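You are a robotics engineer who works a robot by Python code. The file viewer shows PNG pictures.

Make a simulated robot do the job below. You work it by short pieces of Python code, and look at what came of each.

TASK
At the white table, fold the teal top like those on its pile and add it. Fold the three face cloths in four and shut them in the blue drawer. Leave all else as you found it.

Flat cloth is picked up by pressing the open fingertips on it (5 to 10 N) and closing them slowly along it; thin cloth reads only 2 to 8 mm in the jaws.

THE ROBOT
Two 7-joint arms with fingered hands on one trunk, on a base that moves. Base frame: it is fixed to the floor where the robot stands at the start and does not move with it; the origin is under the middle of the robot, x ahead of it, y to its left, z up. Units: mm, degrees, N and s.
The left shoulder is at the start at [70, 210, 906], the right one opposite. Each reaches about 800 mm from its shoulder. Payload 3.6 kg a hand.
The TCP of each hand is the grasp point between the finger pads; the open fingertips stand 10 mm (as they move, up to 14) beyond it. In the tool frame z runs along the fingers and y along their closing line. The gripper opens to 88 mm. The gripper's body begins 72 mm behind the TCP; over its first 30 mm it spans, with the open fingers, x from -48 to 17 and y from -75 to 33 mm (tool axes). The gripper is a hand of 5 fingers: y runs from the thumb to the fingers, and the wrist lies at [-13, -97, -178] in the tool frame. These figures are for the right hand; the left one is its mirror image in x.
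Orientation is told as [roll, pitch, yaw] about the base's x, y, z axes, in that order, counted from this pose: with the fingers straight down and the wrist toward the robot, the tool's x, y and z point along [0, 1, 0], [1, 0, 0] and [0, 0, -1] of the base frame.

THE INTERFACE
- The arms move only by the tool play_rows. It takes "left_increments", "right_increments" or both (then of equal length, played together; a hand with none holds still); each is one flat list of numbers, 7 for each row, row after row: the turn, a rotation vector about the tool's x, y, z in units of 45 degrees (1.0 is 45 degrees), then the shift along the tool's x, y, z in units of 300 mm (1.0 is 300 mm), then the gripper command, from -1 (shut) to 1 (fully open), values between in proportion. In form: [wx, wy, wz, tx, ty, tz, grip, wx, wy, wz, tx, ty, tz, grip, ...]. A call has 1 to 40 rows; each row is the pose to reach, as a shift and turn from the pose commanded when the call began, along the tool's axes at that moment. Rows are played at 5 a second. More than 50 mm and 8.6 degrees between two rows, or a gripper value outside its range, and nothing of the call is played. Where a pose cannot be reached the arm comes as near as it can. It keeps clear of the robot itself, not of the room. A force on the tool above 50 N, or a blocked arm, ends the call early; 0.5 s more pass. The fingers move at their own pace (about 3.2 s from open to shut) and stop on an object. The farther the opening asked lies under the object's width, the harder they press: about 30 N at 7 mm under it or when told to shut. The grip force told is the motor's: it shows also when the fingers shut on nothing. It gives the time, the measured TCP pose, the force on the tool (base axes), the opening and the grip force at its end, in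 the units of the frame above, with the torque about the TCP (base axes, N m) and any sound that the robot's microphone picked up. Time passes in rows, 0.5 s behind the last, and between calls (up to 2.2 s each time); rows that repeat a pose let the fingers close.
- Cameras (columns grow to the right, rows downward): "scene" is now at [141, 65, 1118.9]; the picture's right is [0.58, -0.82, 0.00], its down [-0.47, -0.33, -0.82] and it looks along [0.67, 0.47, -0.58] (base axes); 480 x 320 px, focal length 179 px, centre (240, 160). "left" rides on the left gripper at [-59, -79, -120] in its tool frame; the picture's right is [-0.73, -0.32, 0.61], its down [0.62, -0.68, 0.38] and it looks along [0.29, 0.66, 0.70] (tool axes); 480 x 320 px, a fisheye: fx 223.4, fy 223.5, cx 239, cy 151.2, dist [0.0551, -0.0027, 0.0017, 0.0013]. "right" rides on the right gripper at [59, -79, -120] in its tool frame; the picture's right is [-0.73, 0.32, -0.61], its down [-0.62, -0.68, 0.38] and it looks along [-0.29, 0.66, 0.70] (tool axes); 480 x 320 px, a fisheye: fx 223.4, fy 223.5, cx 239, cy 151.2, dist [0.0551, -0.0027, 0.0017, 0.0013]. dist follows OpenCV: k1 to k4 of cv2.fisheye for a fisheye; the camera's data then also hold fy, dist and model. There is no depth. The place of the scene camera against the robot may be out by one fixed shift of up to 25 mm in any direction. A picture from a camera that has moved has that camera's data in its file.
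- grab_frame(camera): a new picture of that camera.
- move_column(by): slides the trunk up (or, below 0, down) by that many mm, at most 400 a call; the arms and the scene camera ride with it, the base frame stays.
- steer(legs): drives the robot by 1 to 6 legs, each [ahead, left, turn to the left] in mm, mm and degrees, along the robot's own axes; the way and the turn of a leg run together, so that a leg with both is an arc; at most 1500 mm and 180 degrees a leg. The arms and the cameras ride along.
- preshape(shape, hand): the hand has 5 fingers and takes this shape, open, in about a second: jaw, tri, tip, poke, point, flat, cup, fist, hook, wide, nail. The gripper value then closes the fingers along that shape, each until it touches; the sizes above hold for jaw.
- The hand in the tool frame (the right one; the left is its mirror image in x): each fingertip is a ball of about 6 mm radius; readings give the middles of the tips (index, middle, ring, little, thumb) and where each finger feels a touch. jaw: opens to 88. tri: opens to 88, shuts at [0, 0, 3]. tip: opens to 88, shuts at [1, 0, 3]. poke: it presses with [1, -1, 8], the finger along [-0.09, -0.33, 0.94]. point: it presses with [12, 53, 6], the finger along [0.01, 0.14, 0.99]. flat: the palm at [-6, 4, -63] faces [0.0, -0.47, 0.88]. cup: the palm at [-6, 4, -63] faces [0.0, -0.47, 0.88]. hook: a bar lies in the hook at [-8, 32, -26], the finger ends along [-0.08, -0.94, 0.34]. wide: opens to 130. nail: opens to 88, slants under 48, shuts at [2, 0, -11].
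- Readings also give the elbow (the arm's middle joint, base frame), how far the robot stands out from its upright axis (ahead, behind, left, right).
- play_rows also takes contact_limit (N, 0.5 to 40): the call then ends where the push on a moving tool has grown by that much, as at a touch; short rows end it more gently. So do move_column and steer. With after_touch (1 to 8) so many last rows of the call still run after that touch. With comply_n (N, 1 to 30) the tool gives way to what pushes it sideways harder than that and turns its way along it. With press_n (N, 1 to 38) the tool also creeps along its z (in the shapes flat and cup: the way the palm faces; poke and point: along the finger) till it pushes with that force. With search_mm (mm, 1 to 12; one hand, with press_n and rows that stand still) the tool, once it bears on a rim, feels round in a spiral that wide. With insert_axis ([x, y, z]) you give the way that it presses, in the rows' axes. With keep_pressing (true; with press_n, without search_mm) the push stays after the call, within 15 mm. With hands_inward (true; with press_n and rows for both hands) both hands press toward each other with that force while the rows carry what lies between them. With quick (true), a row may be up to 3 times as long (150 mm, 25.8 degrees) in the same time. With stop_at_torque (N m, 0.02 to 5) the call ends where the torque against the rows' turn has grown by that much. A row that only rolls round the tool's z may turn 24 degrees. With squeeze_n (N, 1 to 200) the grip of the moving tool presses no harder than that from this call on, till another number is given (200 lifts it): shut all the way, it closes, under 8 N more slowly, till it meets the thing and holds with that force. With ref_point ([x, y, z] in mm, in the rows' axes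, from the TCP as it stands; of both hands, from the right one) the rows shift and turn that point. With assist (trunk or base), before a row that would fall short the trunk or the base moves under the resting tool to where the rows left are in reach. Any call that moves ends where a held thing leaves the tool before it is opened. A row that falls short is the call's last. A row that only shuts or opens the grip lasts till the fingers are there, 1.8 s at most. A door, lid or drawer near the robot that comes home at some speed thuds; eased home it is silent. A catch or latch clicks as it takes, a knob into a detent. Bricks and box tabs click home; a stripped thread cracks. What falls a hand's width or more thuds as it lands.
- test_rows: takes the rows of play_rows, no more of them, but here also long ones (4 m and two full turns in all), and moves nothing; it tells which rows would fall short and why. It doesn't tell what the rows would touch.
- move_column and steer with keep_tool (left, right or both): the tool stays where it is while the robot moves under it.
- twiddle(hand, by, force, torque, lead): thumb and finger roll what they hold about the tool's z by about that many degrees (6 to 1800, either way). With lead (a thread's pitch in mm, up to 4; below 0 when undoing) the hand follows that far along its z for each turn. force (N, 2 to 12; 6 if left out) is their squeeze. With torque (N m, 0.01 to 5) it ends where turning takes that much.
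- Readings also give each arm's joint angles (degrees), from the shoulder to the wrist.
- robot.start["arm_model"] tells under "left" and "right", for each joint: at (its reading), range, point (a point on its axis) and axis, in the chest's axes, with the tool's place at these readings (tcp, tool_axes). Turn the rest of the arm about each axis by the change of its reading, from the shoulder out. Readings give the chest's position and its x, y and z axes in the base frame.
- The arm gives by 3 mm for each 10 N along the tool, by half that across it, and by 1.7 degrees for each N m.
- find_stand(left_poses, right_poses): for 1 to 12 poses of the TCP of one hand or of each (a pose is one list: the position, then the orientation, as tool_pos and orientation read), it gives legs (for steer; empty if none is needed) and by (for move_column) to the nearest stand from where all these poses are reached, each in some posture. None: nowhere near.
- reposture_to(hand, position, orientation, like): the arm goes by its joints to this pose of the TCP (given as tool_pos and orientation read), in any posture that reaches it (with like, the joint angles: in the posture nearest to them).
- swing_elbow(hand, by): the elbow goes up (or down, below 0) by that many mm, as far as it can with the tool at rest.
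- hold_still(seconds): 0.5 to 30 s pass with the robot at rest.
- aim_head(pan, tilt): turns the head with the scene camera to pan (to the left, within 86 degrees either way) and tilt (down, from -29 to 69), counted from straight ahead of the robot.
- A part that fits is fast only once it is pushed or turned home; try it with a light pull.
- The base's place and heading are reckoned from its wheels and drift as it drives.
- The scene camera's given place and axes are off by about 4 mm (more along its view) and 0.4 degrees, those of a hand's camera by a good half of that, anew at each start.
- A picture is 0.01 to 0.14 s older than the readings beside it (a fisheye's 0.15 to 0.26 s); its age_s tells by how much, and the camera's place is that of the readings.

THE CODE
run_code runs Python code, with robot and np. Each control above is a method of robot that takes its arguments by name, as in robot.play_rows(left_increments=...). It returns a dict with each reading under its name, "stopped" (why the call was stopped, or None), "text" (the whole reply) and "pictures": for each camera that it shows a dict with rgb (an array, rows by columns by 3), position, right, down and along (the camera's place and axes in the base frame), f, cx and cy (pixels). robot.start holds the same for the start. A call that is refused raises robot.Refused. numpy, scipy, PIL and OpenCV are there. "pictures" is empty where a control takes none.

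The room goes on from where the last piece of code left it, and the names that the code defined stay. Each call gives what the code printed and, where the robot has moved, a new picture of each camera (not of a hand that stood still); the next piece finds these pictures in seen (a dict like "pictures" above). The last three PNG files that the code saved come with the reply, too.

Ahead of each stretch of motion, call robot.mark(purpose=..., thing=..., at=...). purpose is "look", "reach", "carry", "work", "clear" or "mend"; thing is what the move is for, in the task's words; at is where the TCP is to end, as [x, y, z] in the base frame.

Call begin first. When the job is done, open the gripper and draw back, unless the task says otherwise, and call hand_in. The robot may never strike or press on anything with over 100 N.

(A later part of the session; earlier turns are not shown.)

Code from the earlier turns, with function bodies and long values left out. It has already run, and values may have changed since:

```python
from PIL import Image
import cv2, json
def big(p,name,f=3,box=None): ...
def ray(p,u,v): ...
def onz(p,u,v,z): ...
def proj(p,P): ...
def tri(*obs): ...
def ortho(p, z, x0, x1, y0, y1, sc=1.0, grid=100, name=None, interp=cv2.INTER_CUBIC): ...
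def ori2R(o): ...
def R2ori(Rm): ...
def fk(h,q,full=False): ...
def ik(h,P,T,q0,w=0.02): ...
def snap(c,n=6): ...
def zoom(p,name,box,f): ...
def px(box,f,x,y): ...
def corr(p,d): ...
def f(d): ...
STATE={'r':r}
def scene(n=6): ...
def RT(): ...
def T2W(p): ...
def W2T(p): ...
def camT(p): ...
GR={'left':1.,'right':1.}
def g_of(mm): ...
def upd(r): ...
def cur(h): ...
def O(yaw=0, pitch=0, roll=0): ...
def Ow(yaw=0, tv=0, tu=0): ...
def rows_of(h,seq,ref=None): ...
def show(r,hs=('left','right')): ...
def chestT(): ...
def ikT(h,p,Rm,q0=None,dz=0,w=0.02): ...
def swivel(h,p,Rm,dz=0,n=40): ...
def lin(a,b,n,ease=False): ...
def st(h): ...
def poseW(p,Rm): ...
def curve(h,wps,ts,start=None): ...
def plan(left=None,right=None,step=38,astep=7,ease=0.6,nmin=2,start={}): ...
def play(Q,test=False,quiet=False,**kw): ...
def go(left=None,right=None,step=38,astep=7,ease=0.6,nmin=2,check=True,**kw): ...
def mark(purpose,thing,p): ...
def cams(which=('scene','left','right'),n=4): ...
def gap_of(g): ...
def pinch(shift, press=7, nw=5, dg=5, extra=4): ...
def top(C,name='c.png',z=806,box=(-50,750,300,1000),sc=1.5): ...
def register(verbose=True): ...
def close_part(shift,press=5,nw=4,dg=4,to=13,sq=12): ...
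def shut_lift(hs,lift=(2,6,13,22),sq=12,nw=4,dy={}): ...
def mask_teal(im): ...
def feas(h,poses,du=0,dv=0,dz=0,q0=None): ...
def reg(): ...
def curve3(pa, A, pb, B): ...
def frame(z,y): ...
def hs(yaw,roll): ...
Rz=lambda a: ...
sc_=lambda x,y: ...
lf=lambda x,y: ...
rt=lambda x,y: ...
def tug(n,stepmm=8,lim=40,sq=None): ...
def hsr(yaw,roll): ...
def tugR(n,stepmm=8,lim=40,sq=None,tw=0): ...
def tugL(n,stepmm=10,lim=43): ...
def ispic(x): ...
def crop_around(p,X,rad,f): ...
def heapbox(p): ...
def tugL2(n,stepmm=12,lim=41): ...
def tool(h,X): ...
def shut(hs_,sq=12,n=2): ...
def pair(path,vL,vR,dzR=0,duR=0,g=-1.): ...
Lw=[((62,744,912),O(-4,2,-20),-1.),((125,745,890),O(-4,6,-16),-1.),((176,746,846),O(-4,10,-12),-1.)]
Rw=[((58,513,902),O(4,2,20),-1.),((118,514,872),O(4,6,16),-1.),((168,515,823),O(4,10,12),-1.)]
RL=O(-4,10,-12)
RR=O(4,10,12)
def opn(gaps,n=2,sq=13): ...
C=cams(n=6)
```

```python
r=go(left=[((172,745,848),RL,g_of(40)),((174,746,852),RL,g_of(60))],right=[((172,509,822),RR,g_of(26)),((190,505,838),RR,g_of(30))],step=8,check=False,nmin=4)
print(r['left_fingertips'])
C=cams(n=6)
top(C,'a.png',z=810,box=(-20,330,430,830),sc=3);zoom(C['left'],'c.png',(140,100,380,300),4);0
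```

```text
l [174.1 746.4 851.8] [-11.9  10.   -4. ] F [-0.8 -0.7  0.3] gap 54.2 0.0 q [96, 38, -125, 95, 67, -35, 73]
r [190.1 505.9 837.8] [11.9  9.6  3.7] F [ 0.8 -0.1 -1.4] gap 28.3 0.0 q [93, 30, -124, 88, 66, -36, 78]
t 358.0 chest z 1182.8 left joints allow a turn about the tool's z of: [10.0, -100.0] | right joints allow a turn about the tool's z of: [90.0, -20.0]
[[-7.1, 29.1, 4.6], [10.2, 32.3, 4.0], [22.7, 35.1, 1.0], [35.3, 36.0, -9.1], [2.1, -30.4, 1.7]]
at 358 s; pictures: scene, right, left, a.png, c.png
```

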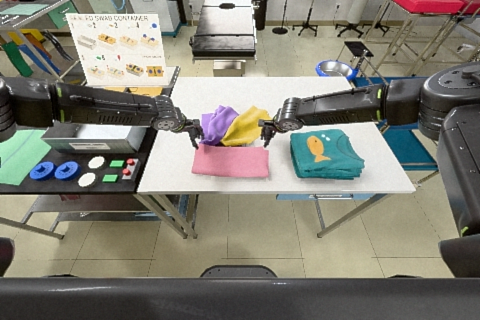

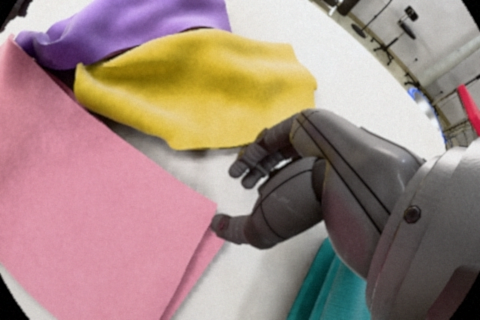

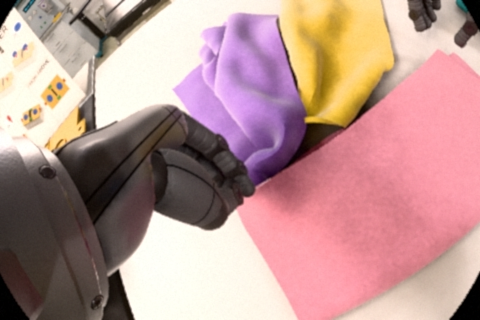

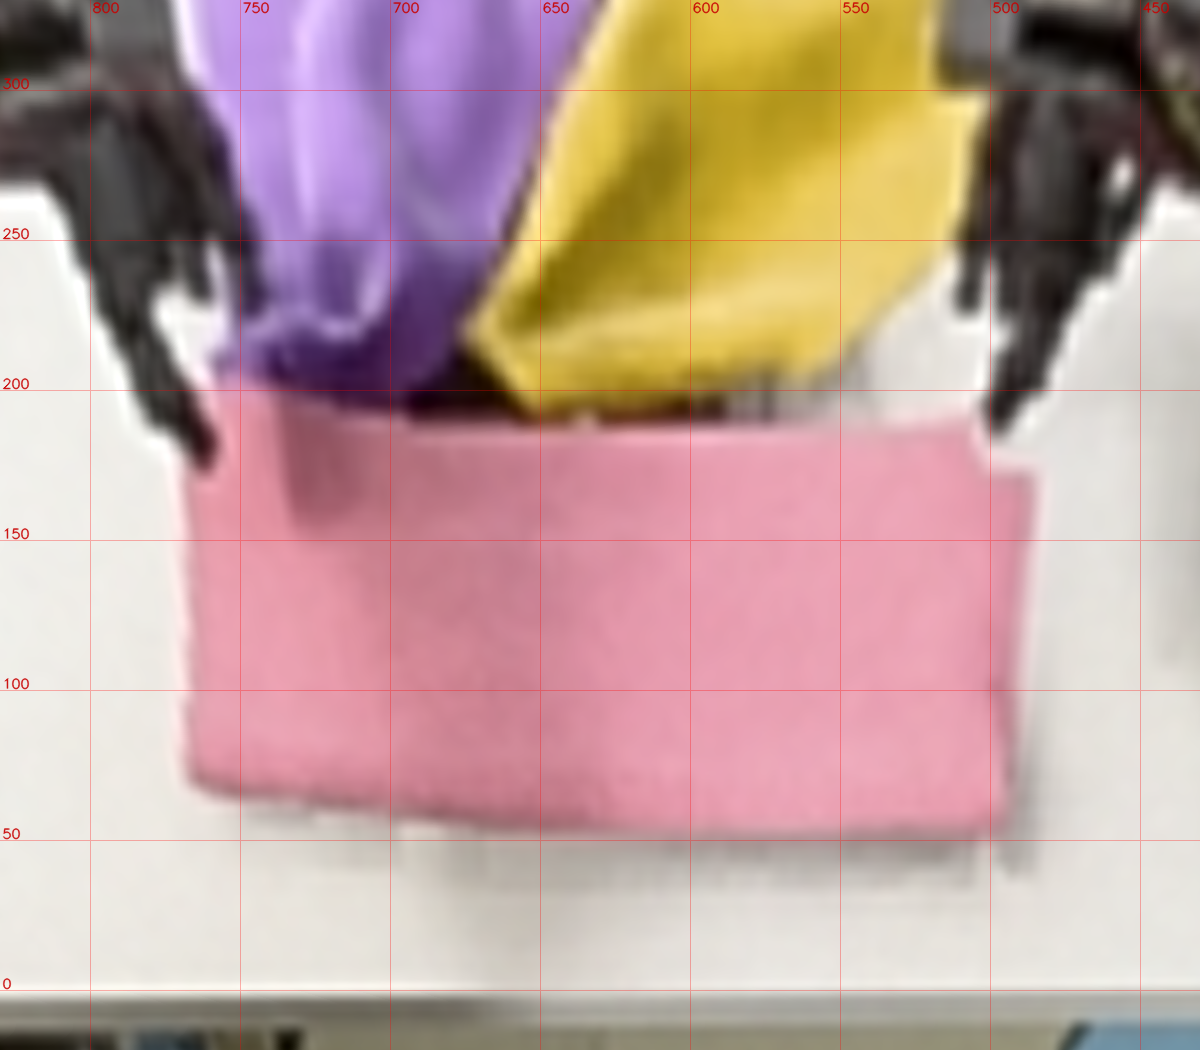

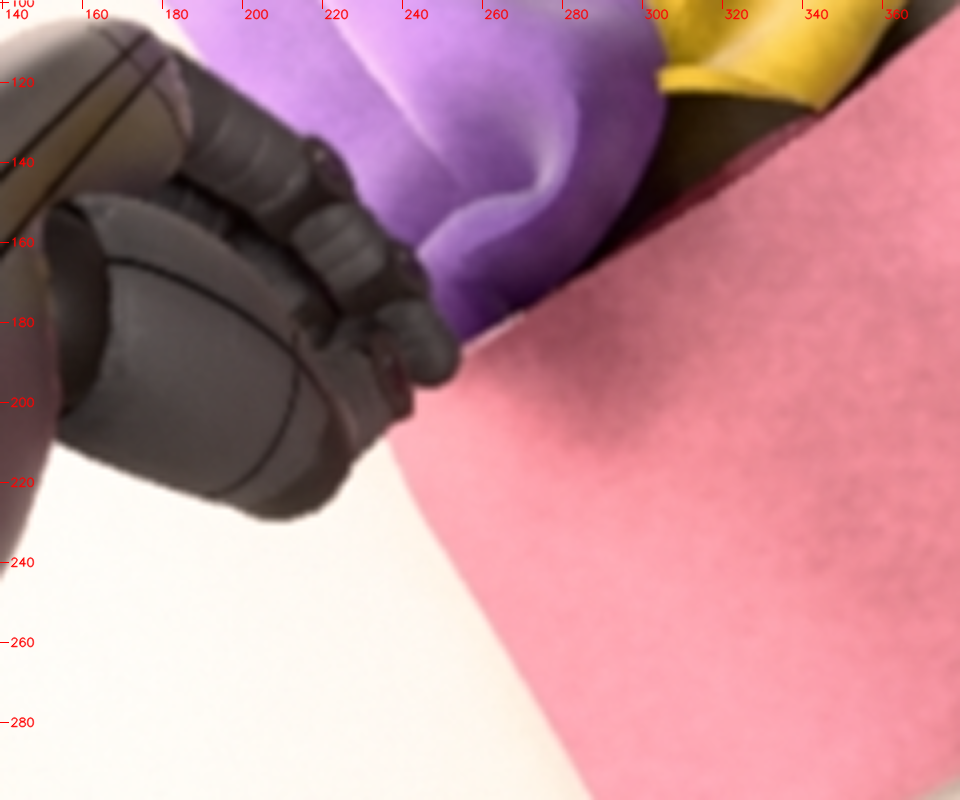

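```python
Rp=O(-86,9,0)
Lw=[((165,700,905),O(-30,8,-6),g_of(50)),((120,560,885),O(-76,9,0),g_of(45)),((110,511,845),Rp,g_of(44))]
Rw=[((200,480,880),O(10,4,12),g_of(30)),((225,430,950),O(22,-8,12),g_of(30)),((235,410,975),O(28,-14,12),g_of(30))]
print(feas('left',[w[:2] for w in Lw]+[((110,509,813),Rp),((112,620,915),O(-86,-15,0)),((120,720,840),O(-86,-38,0))]),feas('right',[w[:2] for w in Rw]))
mark('reach','pink face cloth (right end)',(110,509,814))
r=go(left=Lw,right=Rw,step=34)
C=cams(n=8)
top(C,'a.png',z=806,box=(-20,330,430,830),sc=3);ortho(C['left'],804,20,220,440,640,5,grid=10,name='b.png');zoom(C['left'],'c.png',(100,60,420,320),4);0
```

```text
[(0, 0, 95, 26), (0, 0, 85, 37), (0, 0, 74, 30), (0, 0, 70, 28), (0, 0, 94, 41), (0, 0, 73, 20)] [(0, 0, 92, 22), (0, 0, 93, 27), (0, 0, 90, 38)]
TEST 14 ['every row is in reach']
l [109.  511.8 845.6] [  0.1   8.8 -86.2] F [ 2.1  1.2 -0.8] gap 44.3 0.0 q [84, 7, -110, 76, 101, -42, -24]
r [235.8 409.5 974.7] [ 12.2 -14.   28.2] F [ 0.4 -0.1 -0.9] gap 28.3 0.1 q [97, 53, -112, 90, 104, -22, 2]
t 362.3 chest z 1184.9 left joints allow a turn about the tool's z of: [50.0, -10.0] | right joints allow a turn about the tool's z of: [0.0, 0.0]
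at 362 s; pictures: scene, right, left, a.png, b.png, c.png
```

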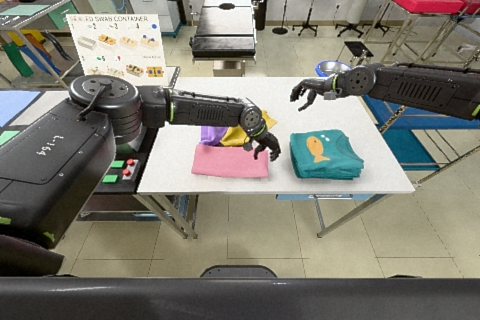

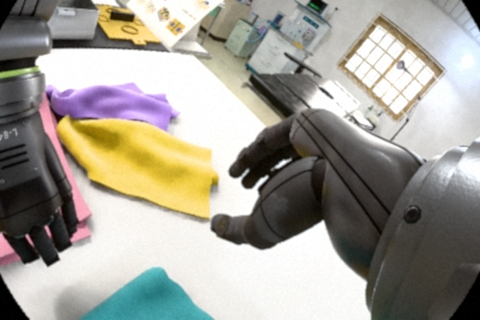

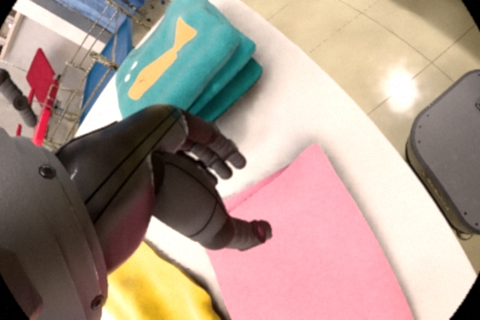

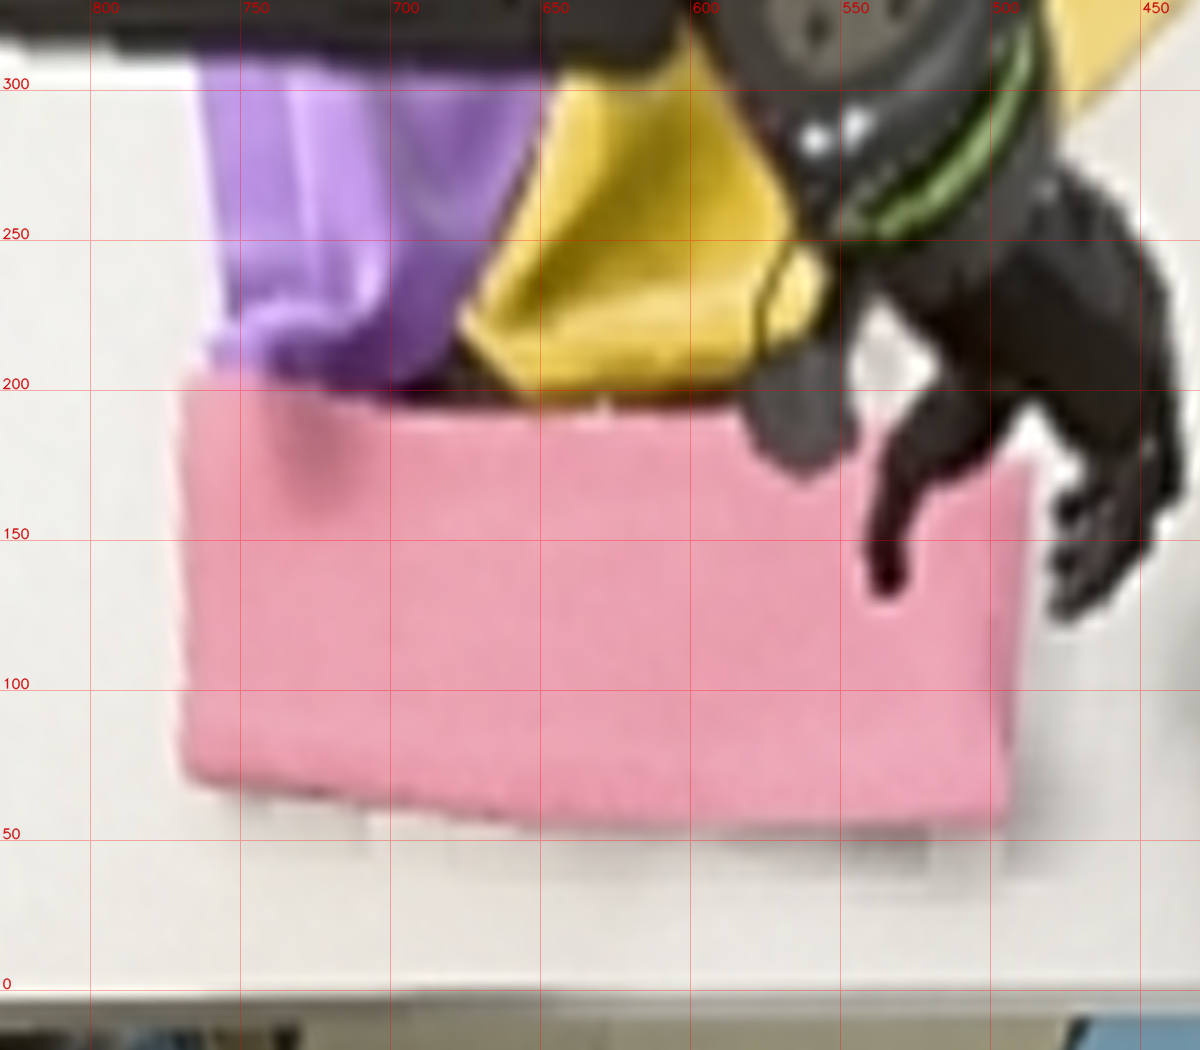

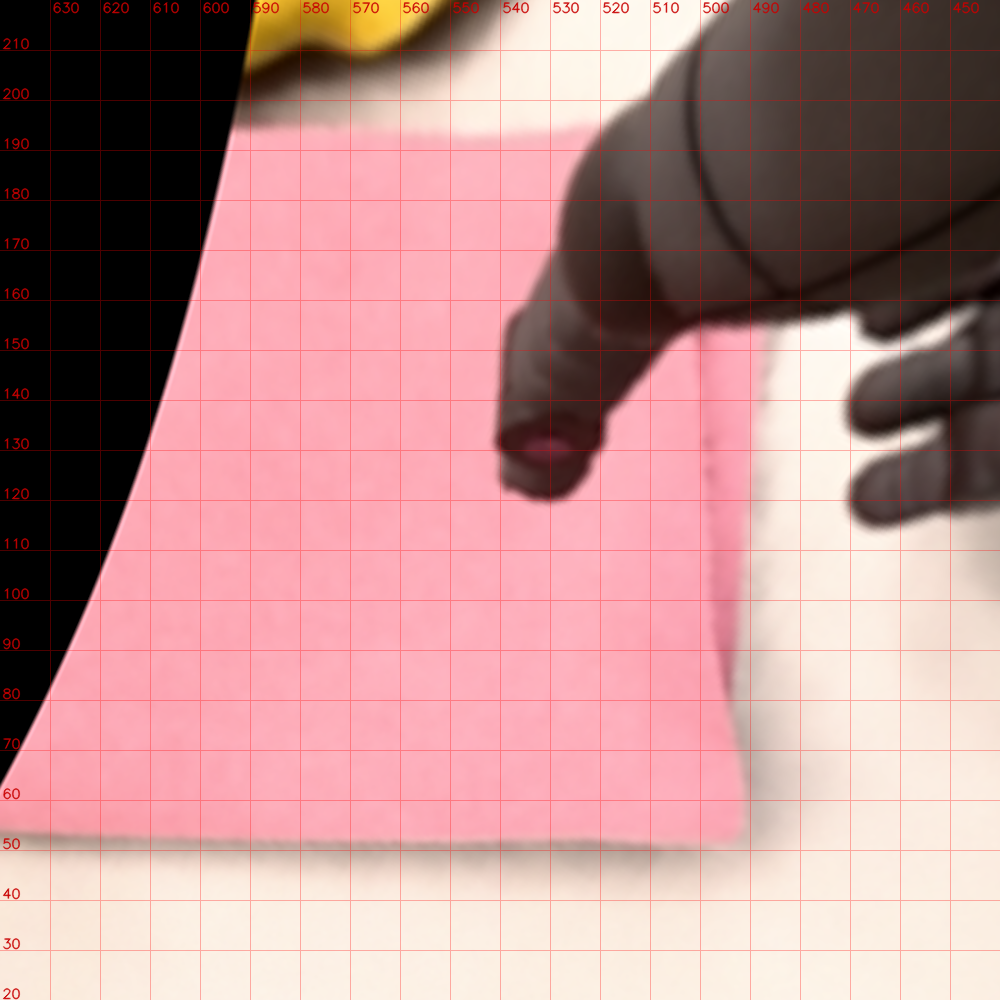

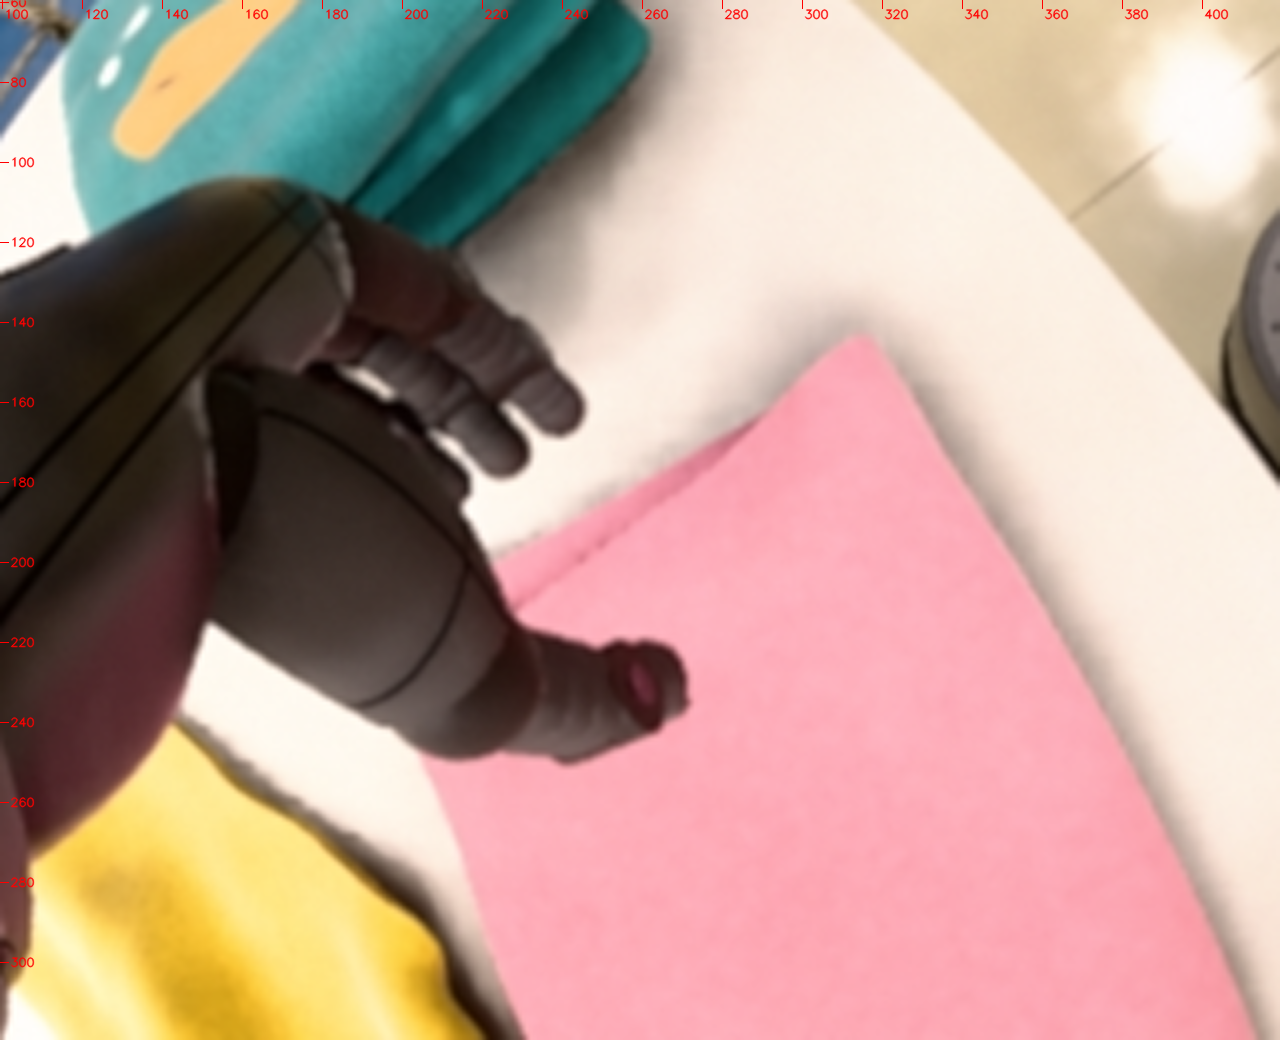

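```python
r=go(left=[((112,508,818),Rp,g_of(44))],step=16,check=False)
r=close_part({'left':-1},press=5,nw=3,dg=4,to=16,sq=14)
C=cams(('left','scene'),n=6)
zoom(C['left'],'c.png',(140,100,380,300),5);top(C,'a.png',z=806,box=(-20,330,430,830),sc=3)
```

```text
l [112.2 507.7 818.6] [  0.1   8.9 -86.2] F [ 1.6  1.1 -0.7] gap 44.3 0.0 q [82, 5, -112, 71, 103, -40, -27]
t 363.3 chest z 1185.0 left joints allow a turn about the tool's z of: [40.0, -10.0]
l [111.3 522.7 811.7] [  0.1   8.8 -86.1] F [ 1.3 -0.3  4.8] gap 15.1 1.4 q [81, 8, -112, 72, 102, -39, -28]
t 366.2 chest z 1185.0 left_touch: [[-8.7, 12.6, 9.8], -, -, -, -] | left joints allow a turn about the tool's z of: [50.0, -10.0]
[[-4.7, 11.6, 3.4], [10.5, 12.2, 2.0], [22.9, 7.9, 0.6], [36.1, 10.9, -10.0], [-1.1, -7.7, 0.7]]
at 366 s; pictures: scene, left, c.png, a.png
```

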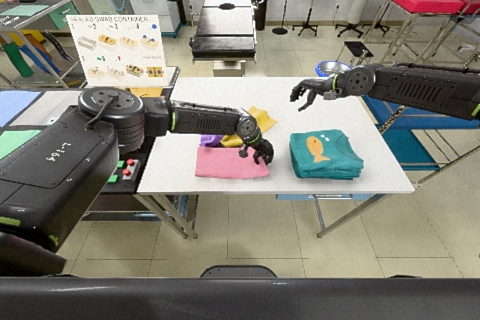

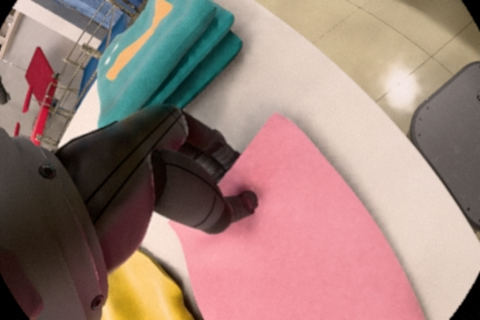

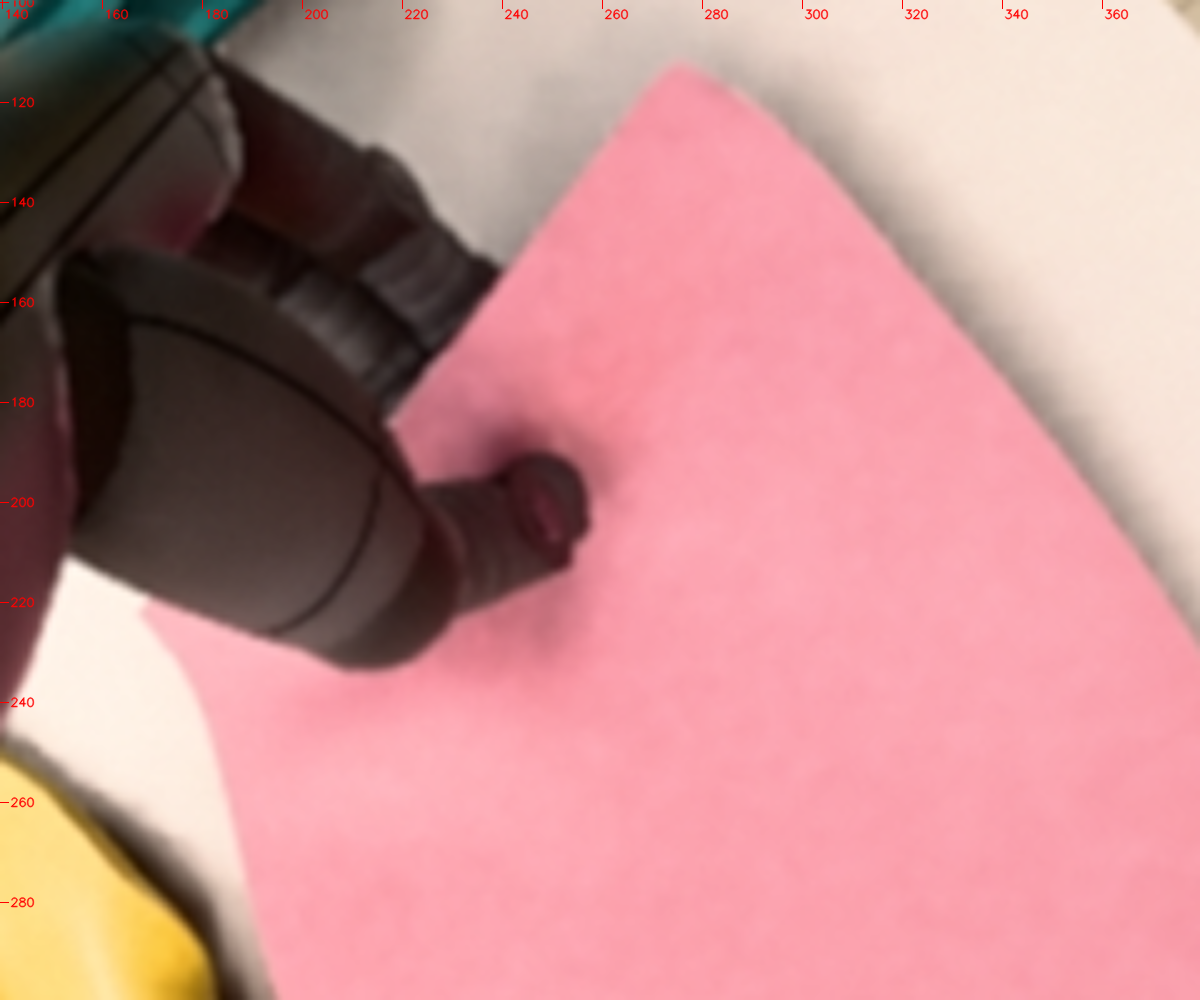

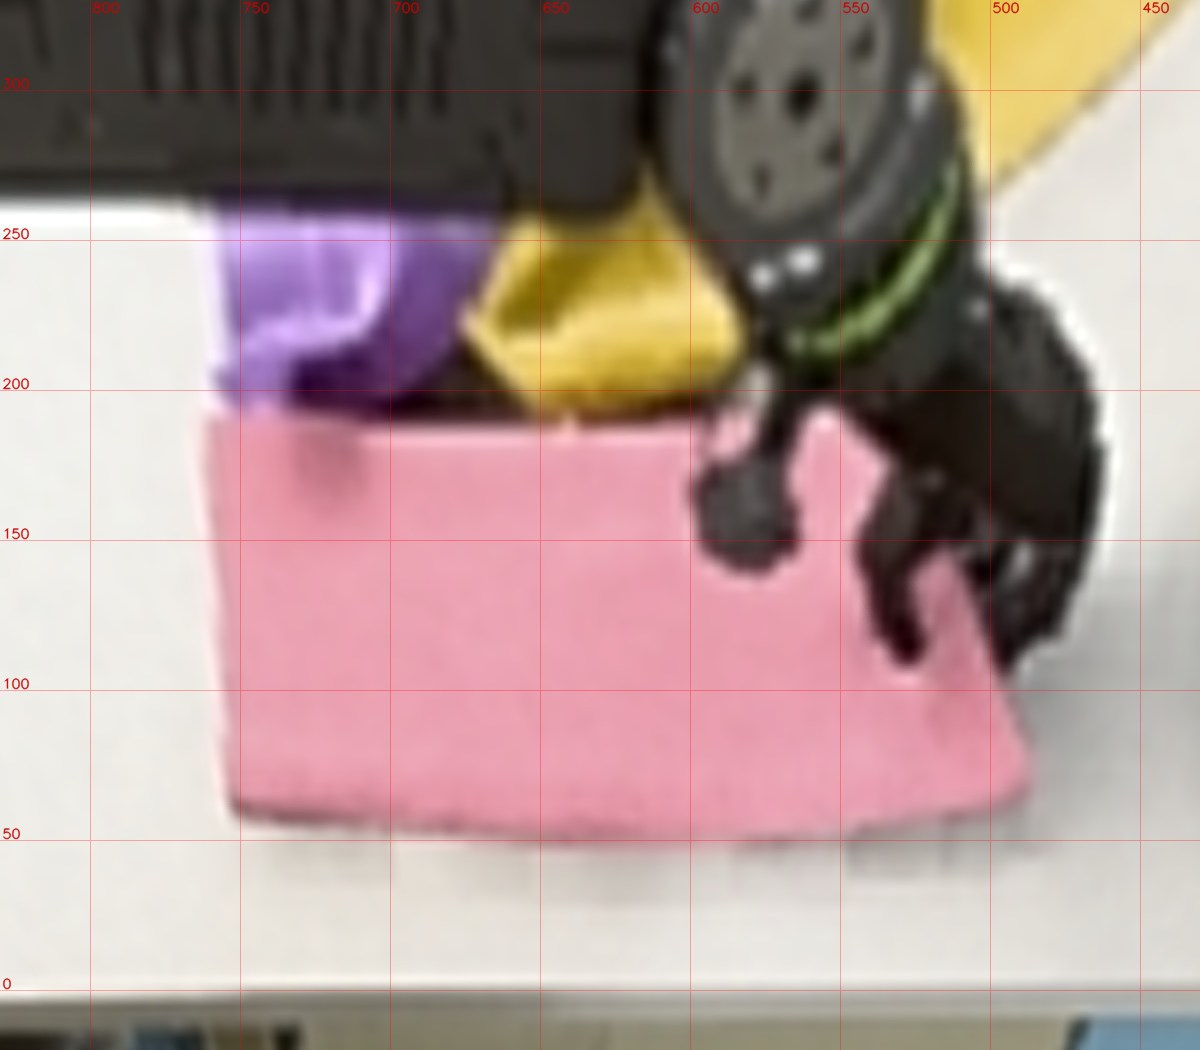

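```python
r=shut_lift(['left'],lift=(3,10),sq=14,nw=3)
mark('work','pink face cloth (second fold)',(120,722,838))
r=go(left=[((113,545,862),O(-86,2,0),-1.),((115,590,898),O(-86,-8,0),-1.)],step=22,check=False)
print(r['left_fingertips'])
C=cams(n=6)
zoom(C['left'],'c.png',(140,60,440,320),4);zoom(C['right'],'b.png',(0,60,200,280),5);zoom(C['scene'],'a.png',(180,110,300,200),10);0
```

```text
l [110.7 521.7 819.7] [  0.1   8.9 -86.2] F [ 1.4  0.9 -1.7] gap 8.5 13.6 q [82, 8, -112, 74, 101, -40, -27]
t 368.0 chest z 1185.0 left joints allow a turn about the tool's z of: [50.0, -10.0]
[[-4.6, 10.1, 4.0], [9.4, 9.2, 2.6], [22.8, 4.7, 0.5], [35.9, 6.8, -9.9], [0.2, -6.0, 0.5]]
l [115.  590.3 898.1] [  0.1  -8.1 -85.6] F [ 0.1 -0.3 -0.7] gap 7.4 14.0 q [82, 31, -100, 92, 110, -36, -41]
t 369.7 chest z 1184.7 left joints allow a turn about the tool's z of: [70.0, -10.0]
[[-5.3, 11.8, 3.6], [9.4, 9.2, 2.6], [22.8, 4.7, 0.5], [35.2, 6.0, -9.9], [-1.0, -4.8, 1.1]]
at 370 s; pictures: scene, left, c.png, b.png, a.png
```

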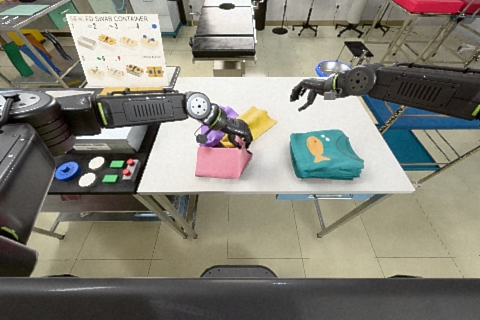

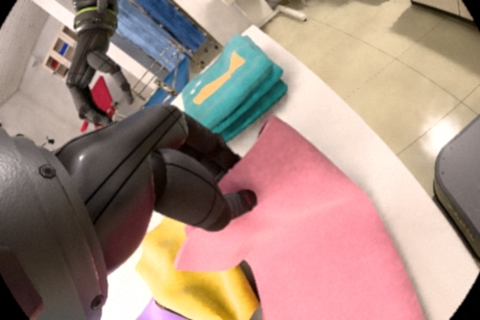

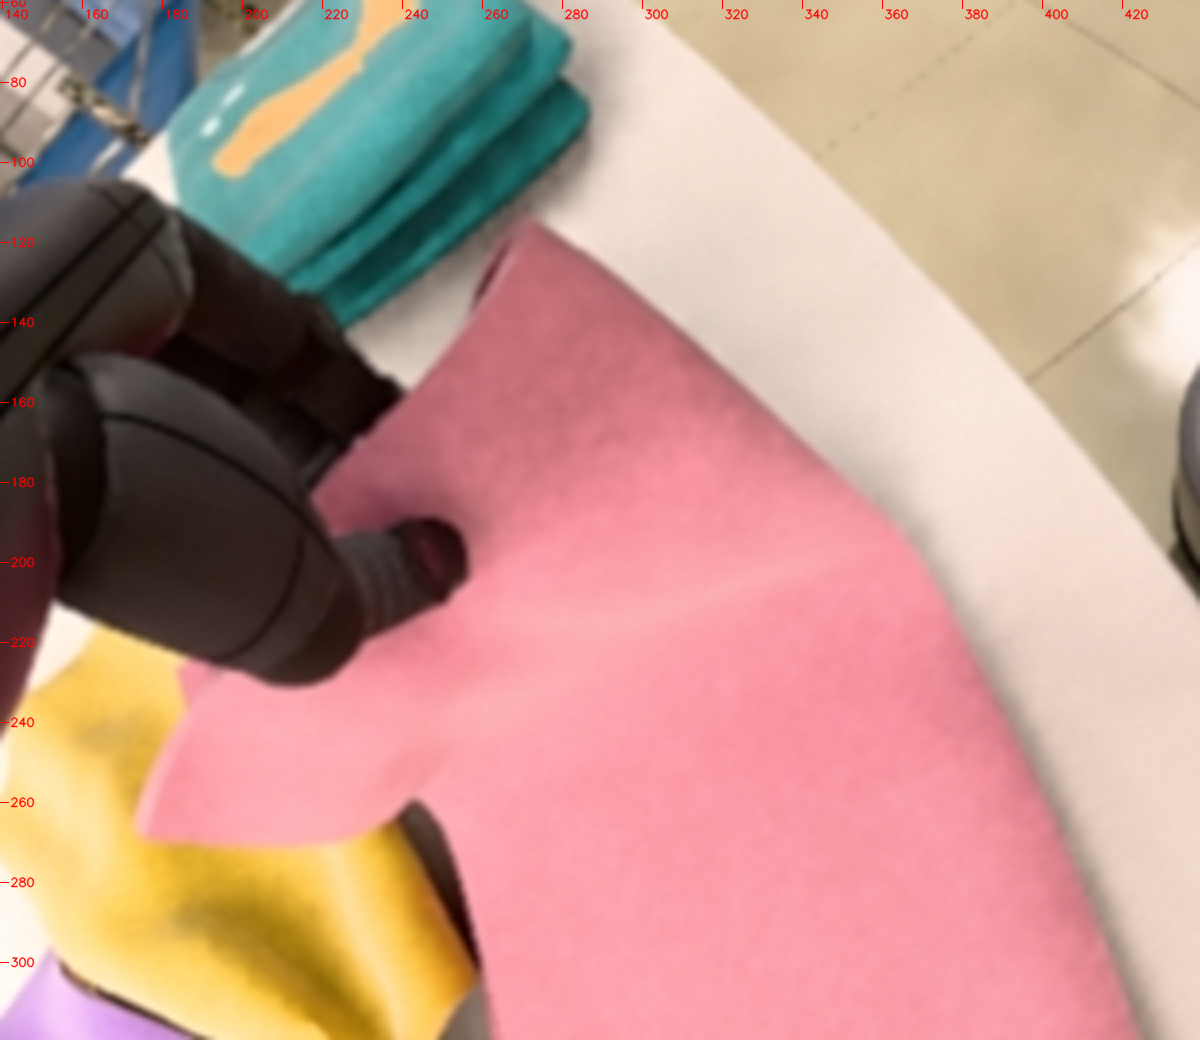

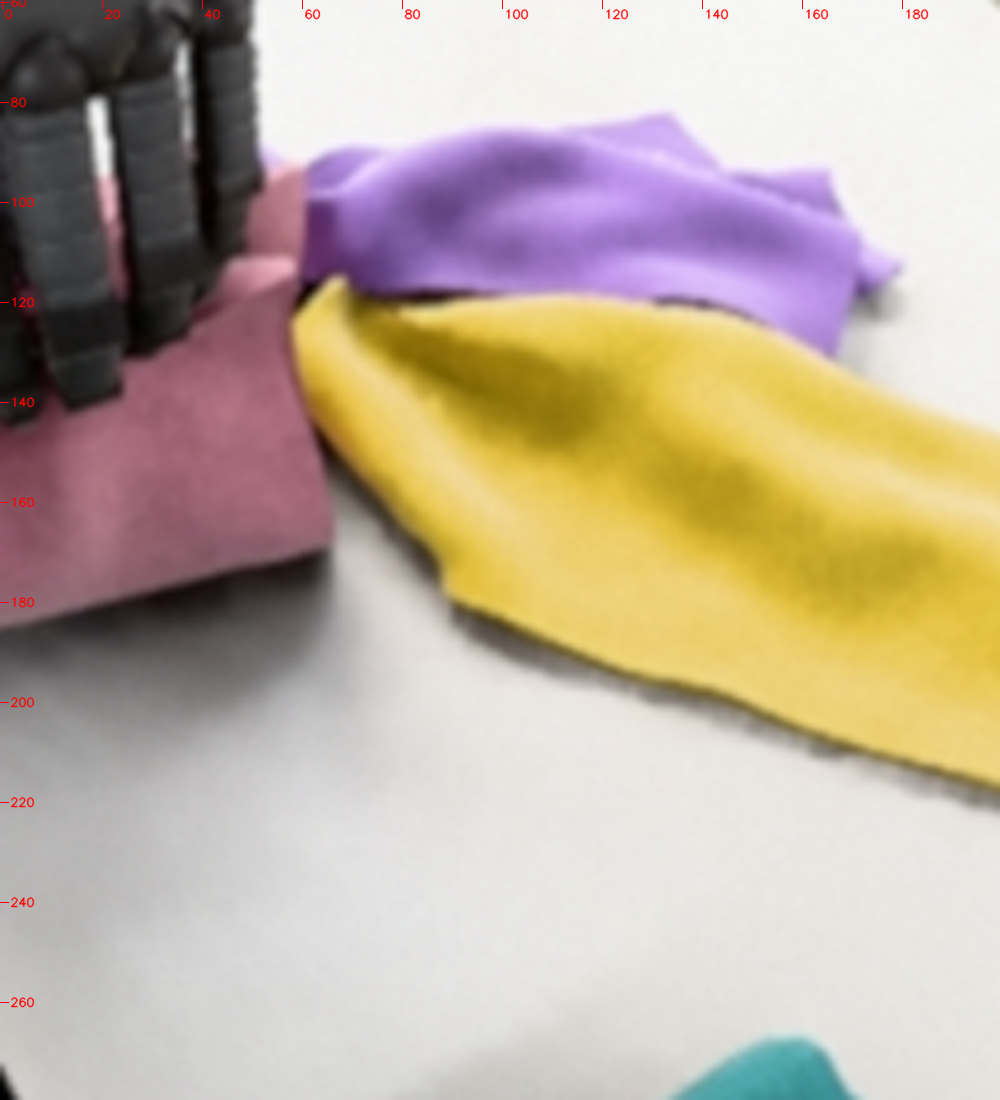

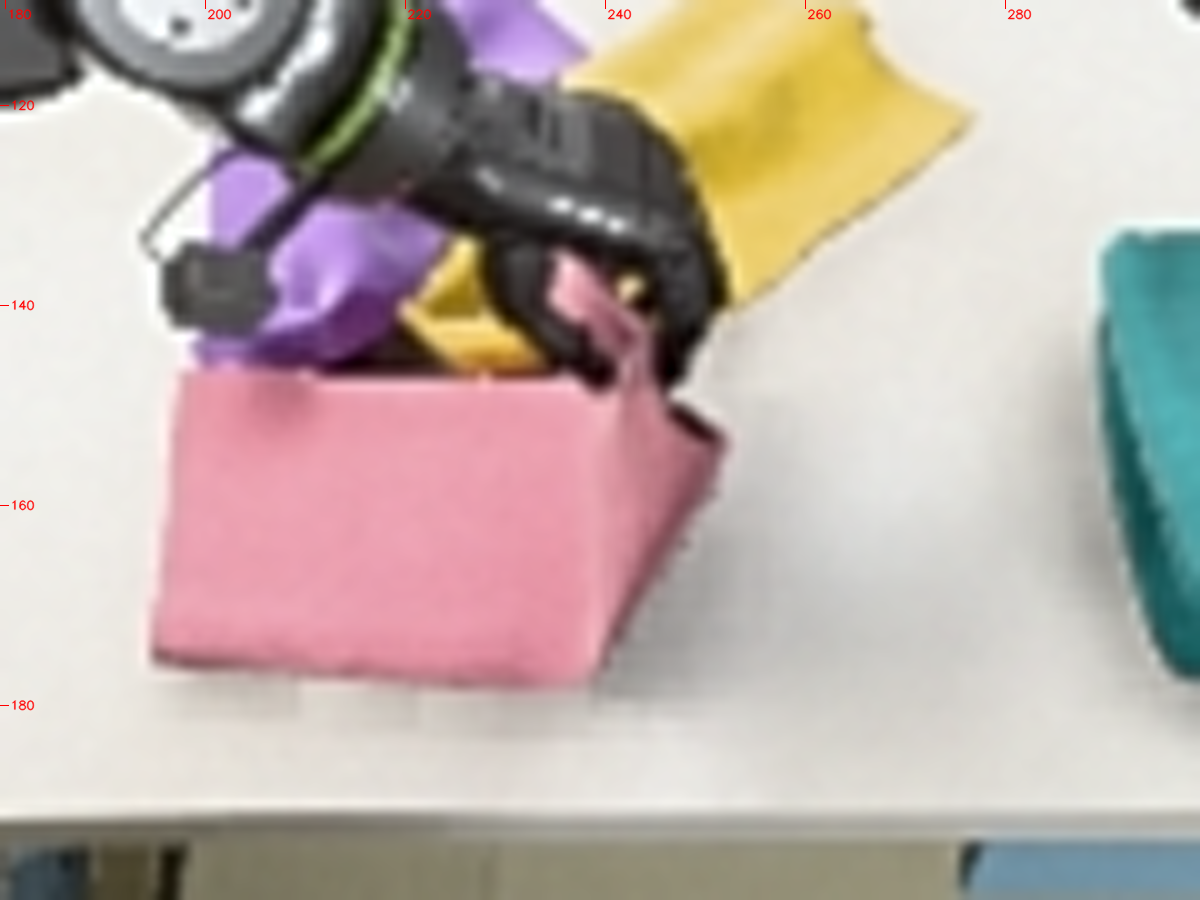

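```python
C=cams(n=4)
top(C,'c.png',z=808,box=(-50,600,350,950),sc=1.5)
zoom(C['scene'],'s.png',(80,20,400,300),3)
a=np.hstack([C['left']['rgb'],C['right']['rgb']]);Image.fromarray(cv2.resize(a,None,fx=1.6,fy=1.6,interpolation=cv2.INTER_CUBIC)).save('h.png')
show(STATE['r'])
```

```text
l [115.  590.3 898.1] [  0.1  -8.1 -85.6] F [ 0.1 -0.3 -0.7] gap 7.4 14.0 q [82, 31, -100, 92, 110, -36, -41]
r [235.8 409.7 974.7] [ 12.3 -14.   28.2] F [ 0.9 -0.2 -1.2] gap 28.3 0.0 q [97, 53, -111, 90, 104, -22, 2]
t 369.7 chest z 1184.7 left joints allow a turn about the tool's z of: [70.0, -10.0]
at 370 s; pictures: c.png, s.png, h.png
```

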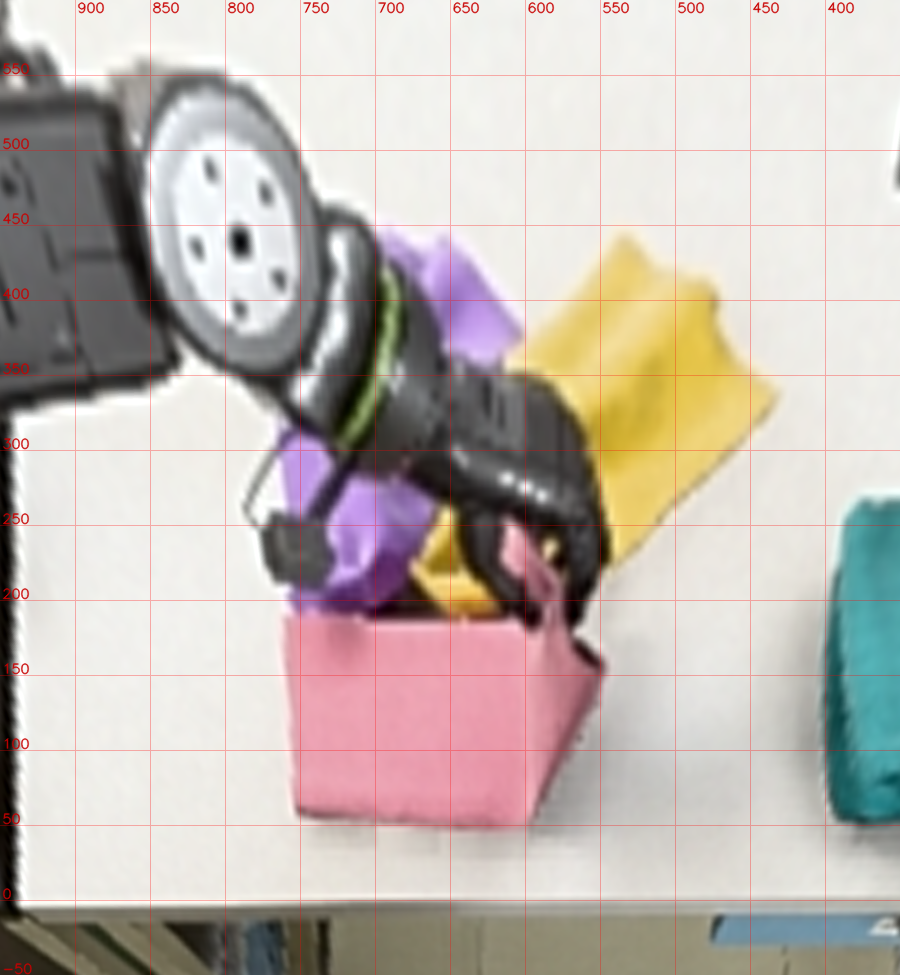

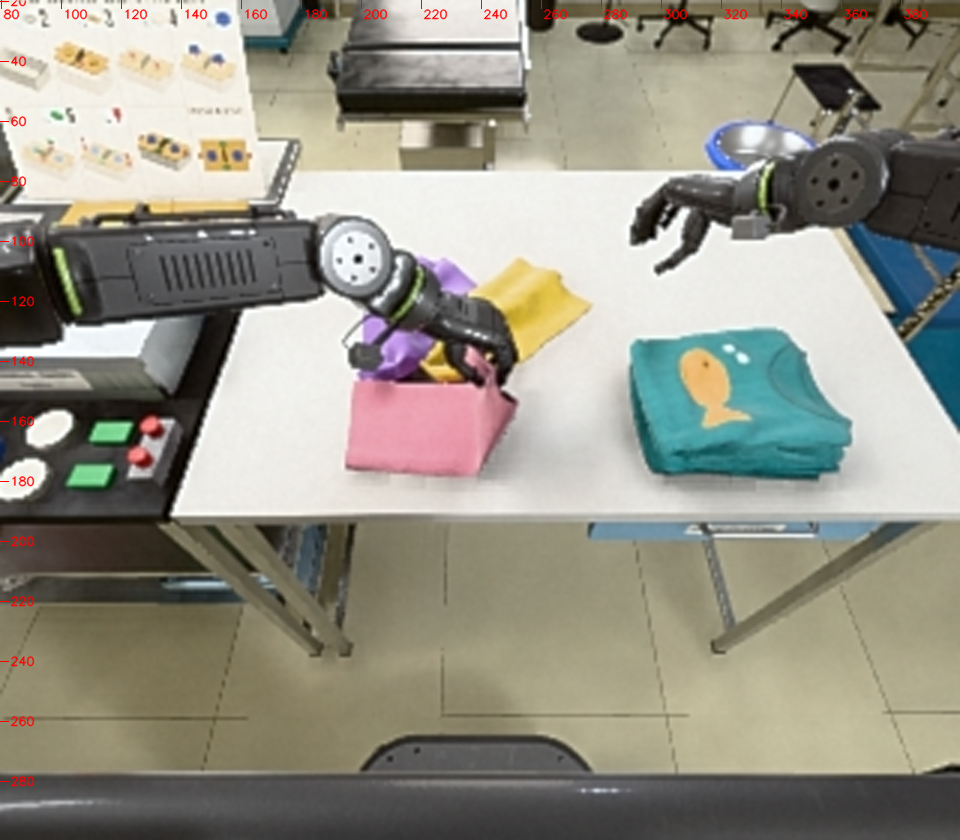

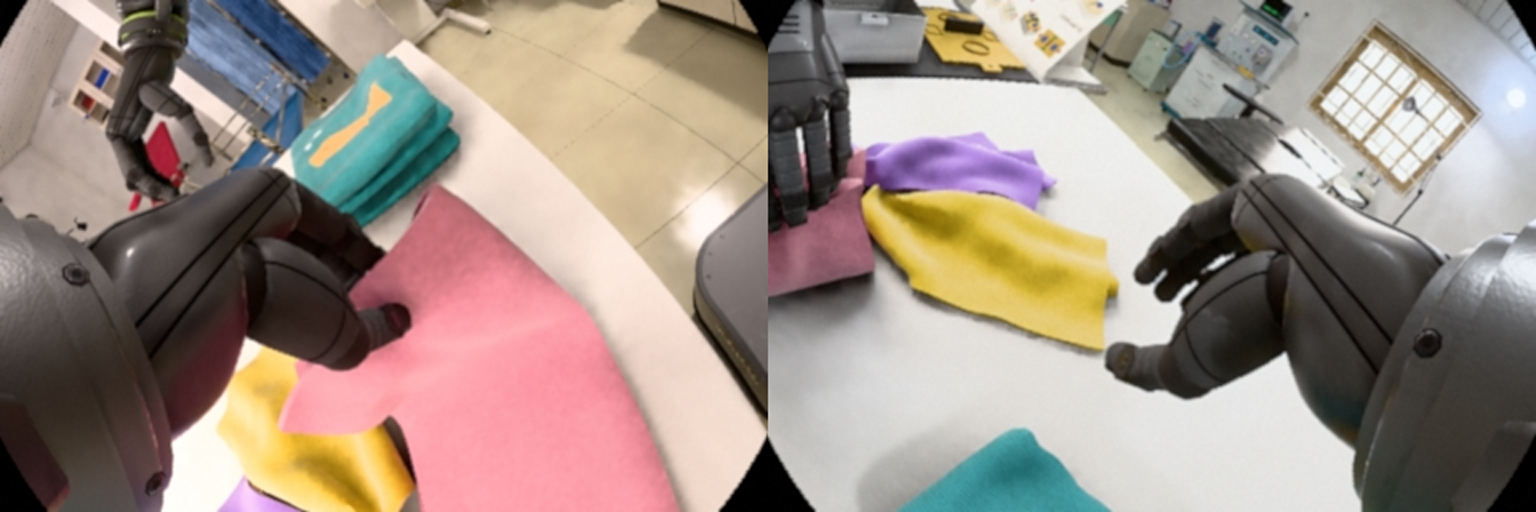

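```python
mark('work','pink face cloth',(120,724,842))
r=go(left=[((116,628,908),O(-86,-17,0),-1),((118,675,890),O(-86,-28,0),-1),((120,718,846),O(-86,-38,0),-1)],step=24)
C=cams(n=4)
top(C,'c.png',z=812,box=(-50,450,450,900),sc=2)
a=np.hstack([C['left']['rgb'],C['right']['rgb']]);Image.fromarray(cv2.resize(a,None,fx=1.6,fy=1.6,interpolation=cv2.INTER_CUBIC)).save('h.png')
```

```text
TEST 7 ['every row is in reach']
l [120.3 718.2 846.3] [ -0.3 -37.8 -85.8] F [-3.5 -1.5  2.5] gap 6.7 13.6 q [44, 44, -64, 74, 144, -57, -100]
t 372.6 chest z 1185.9 left joints allow a turn about the tool's z of: [40.0, -90.0]
at 373 s; pictures: scene, left, c.png, h.png
```

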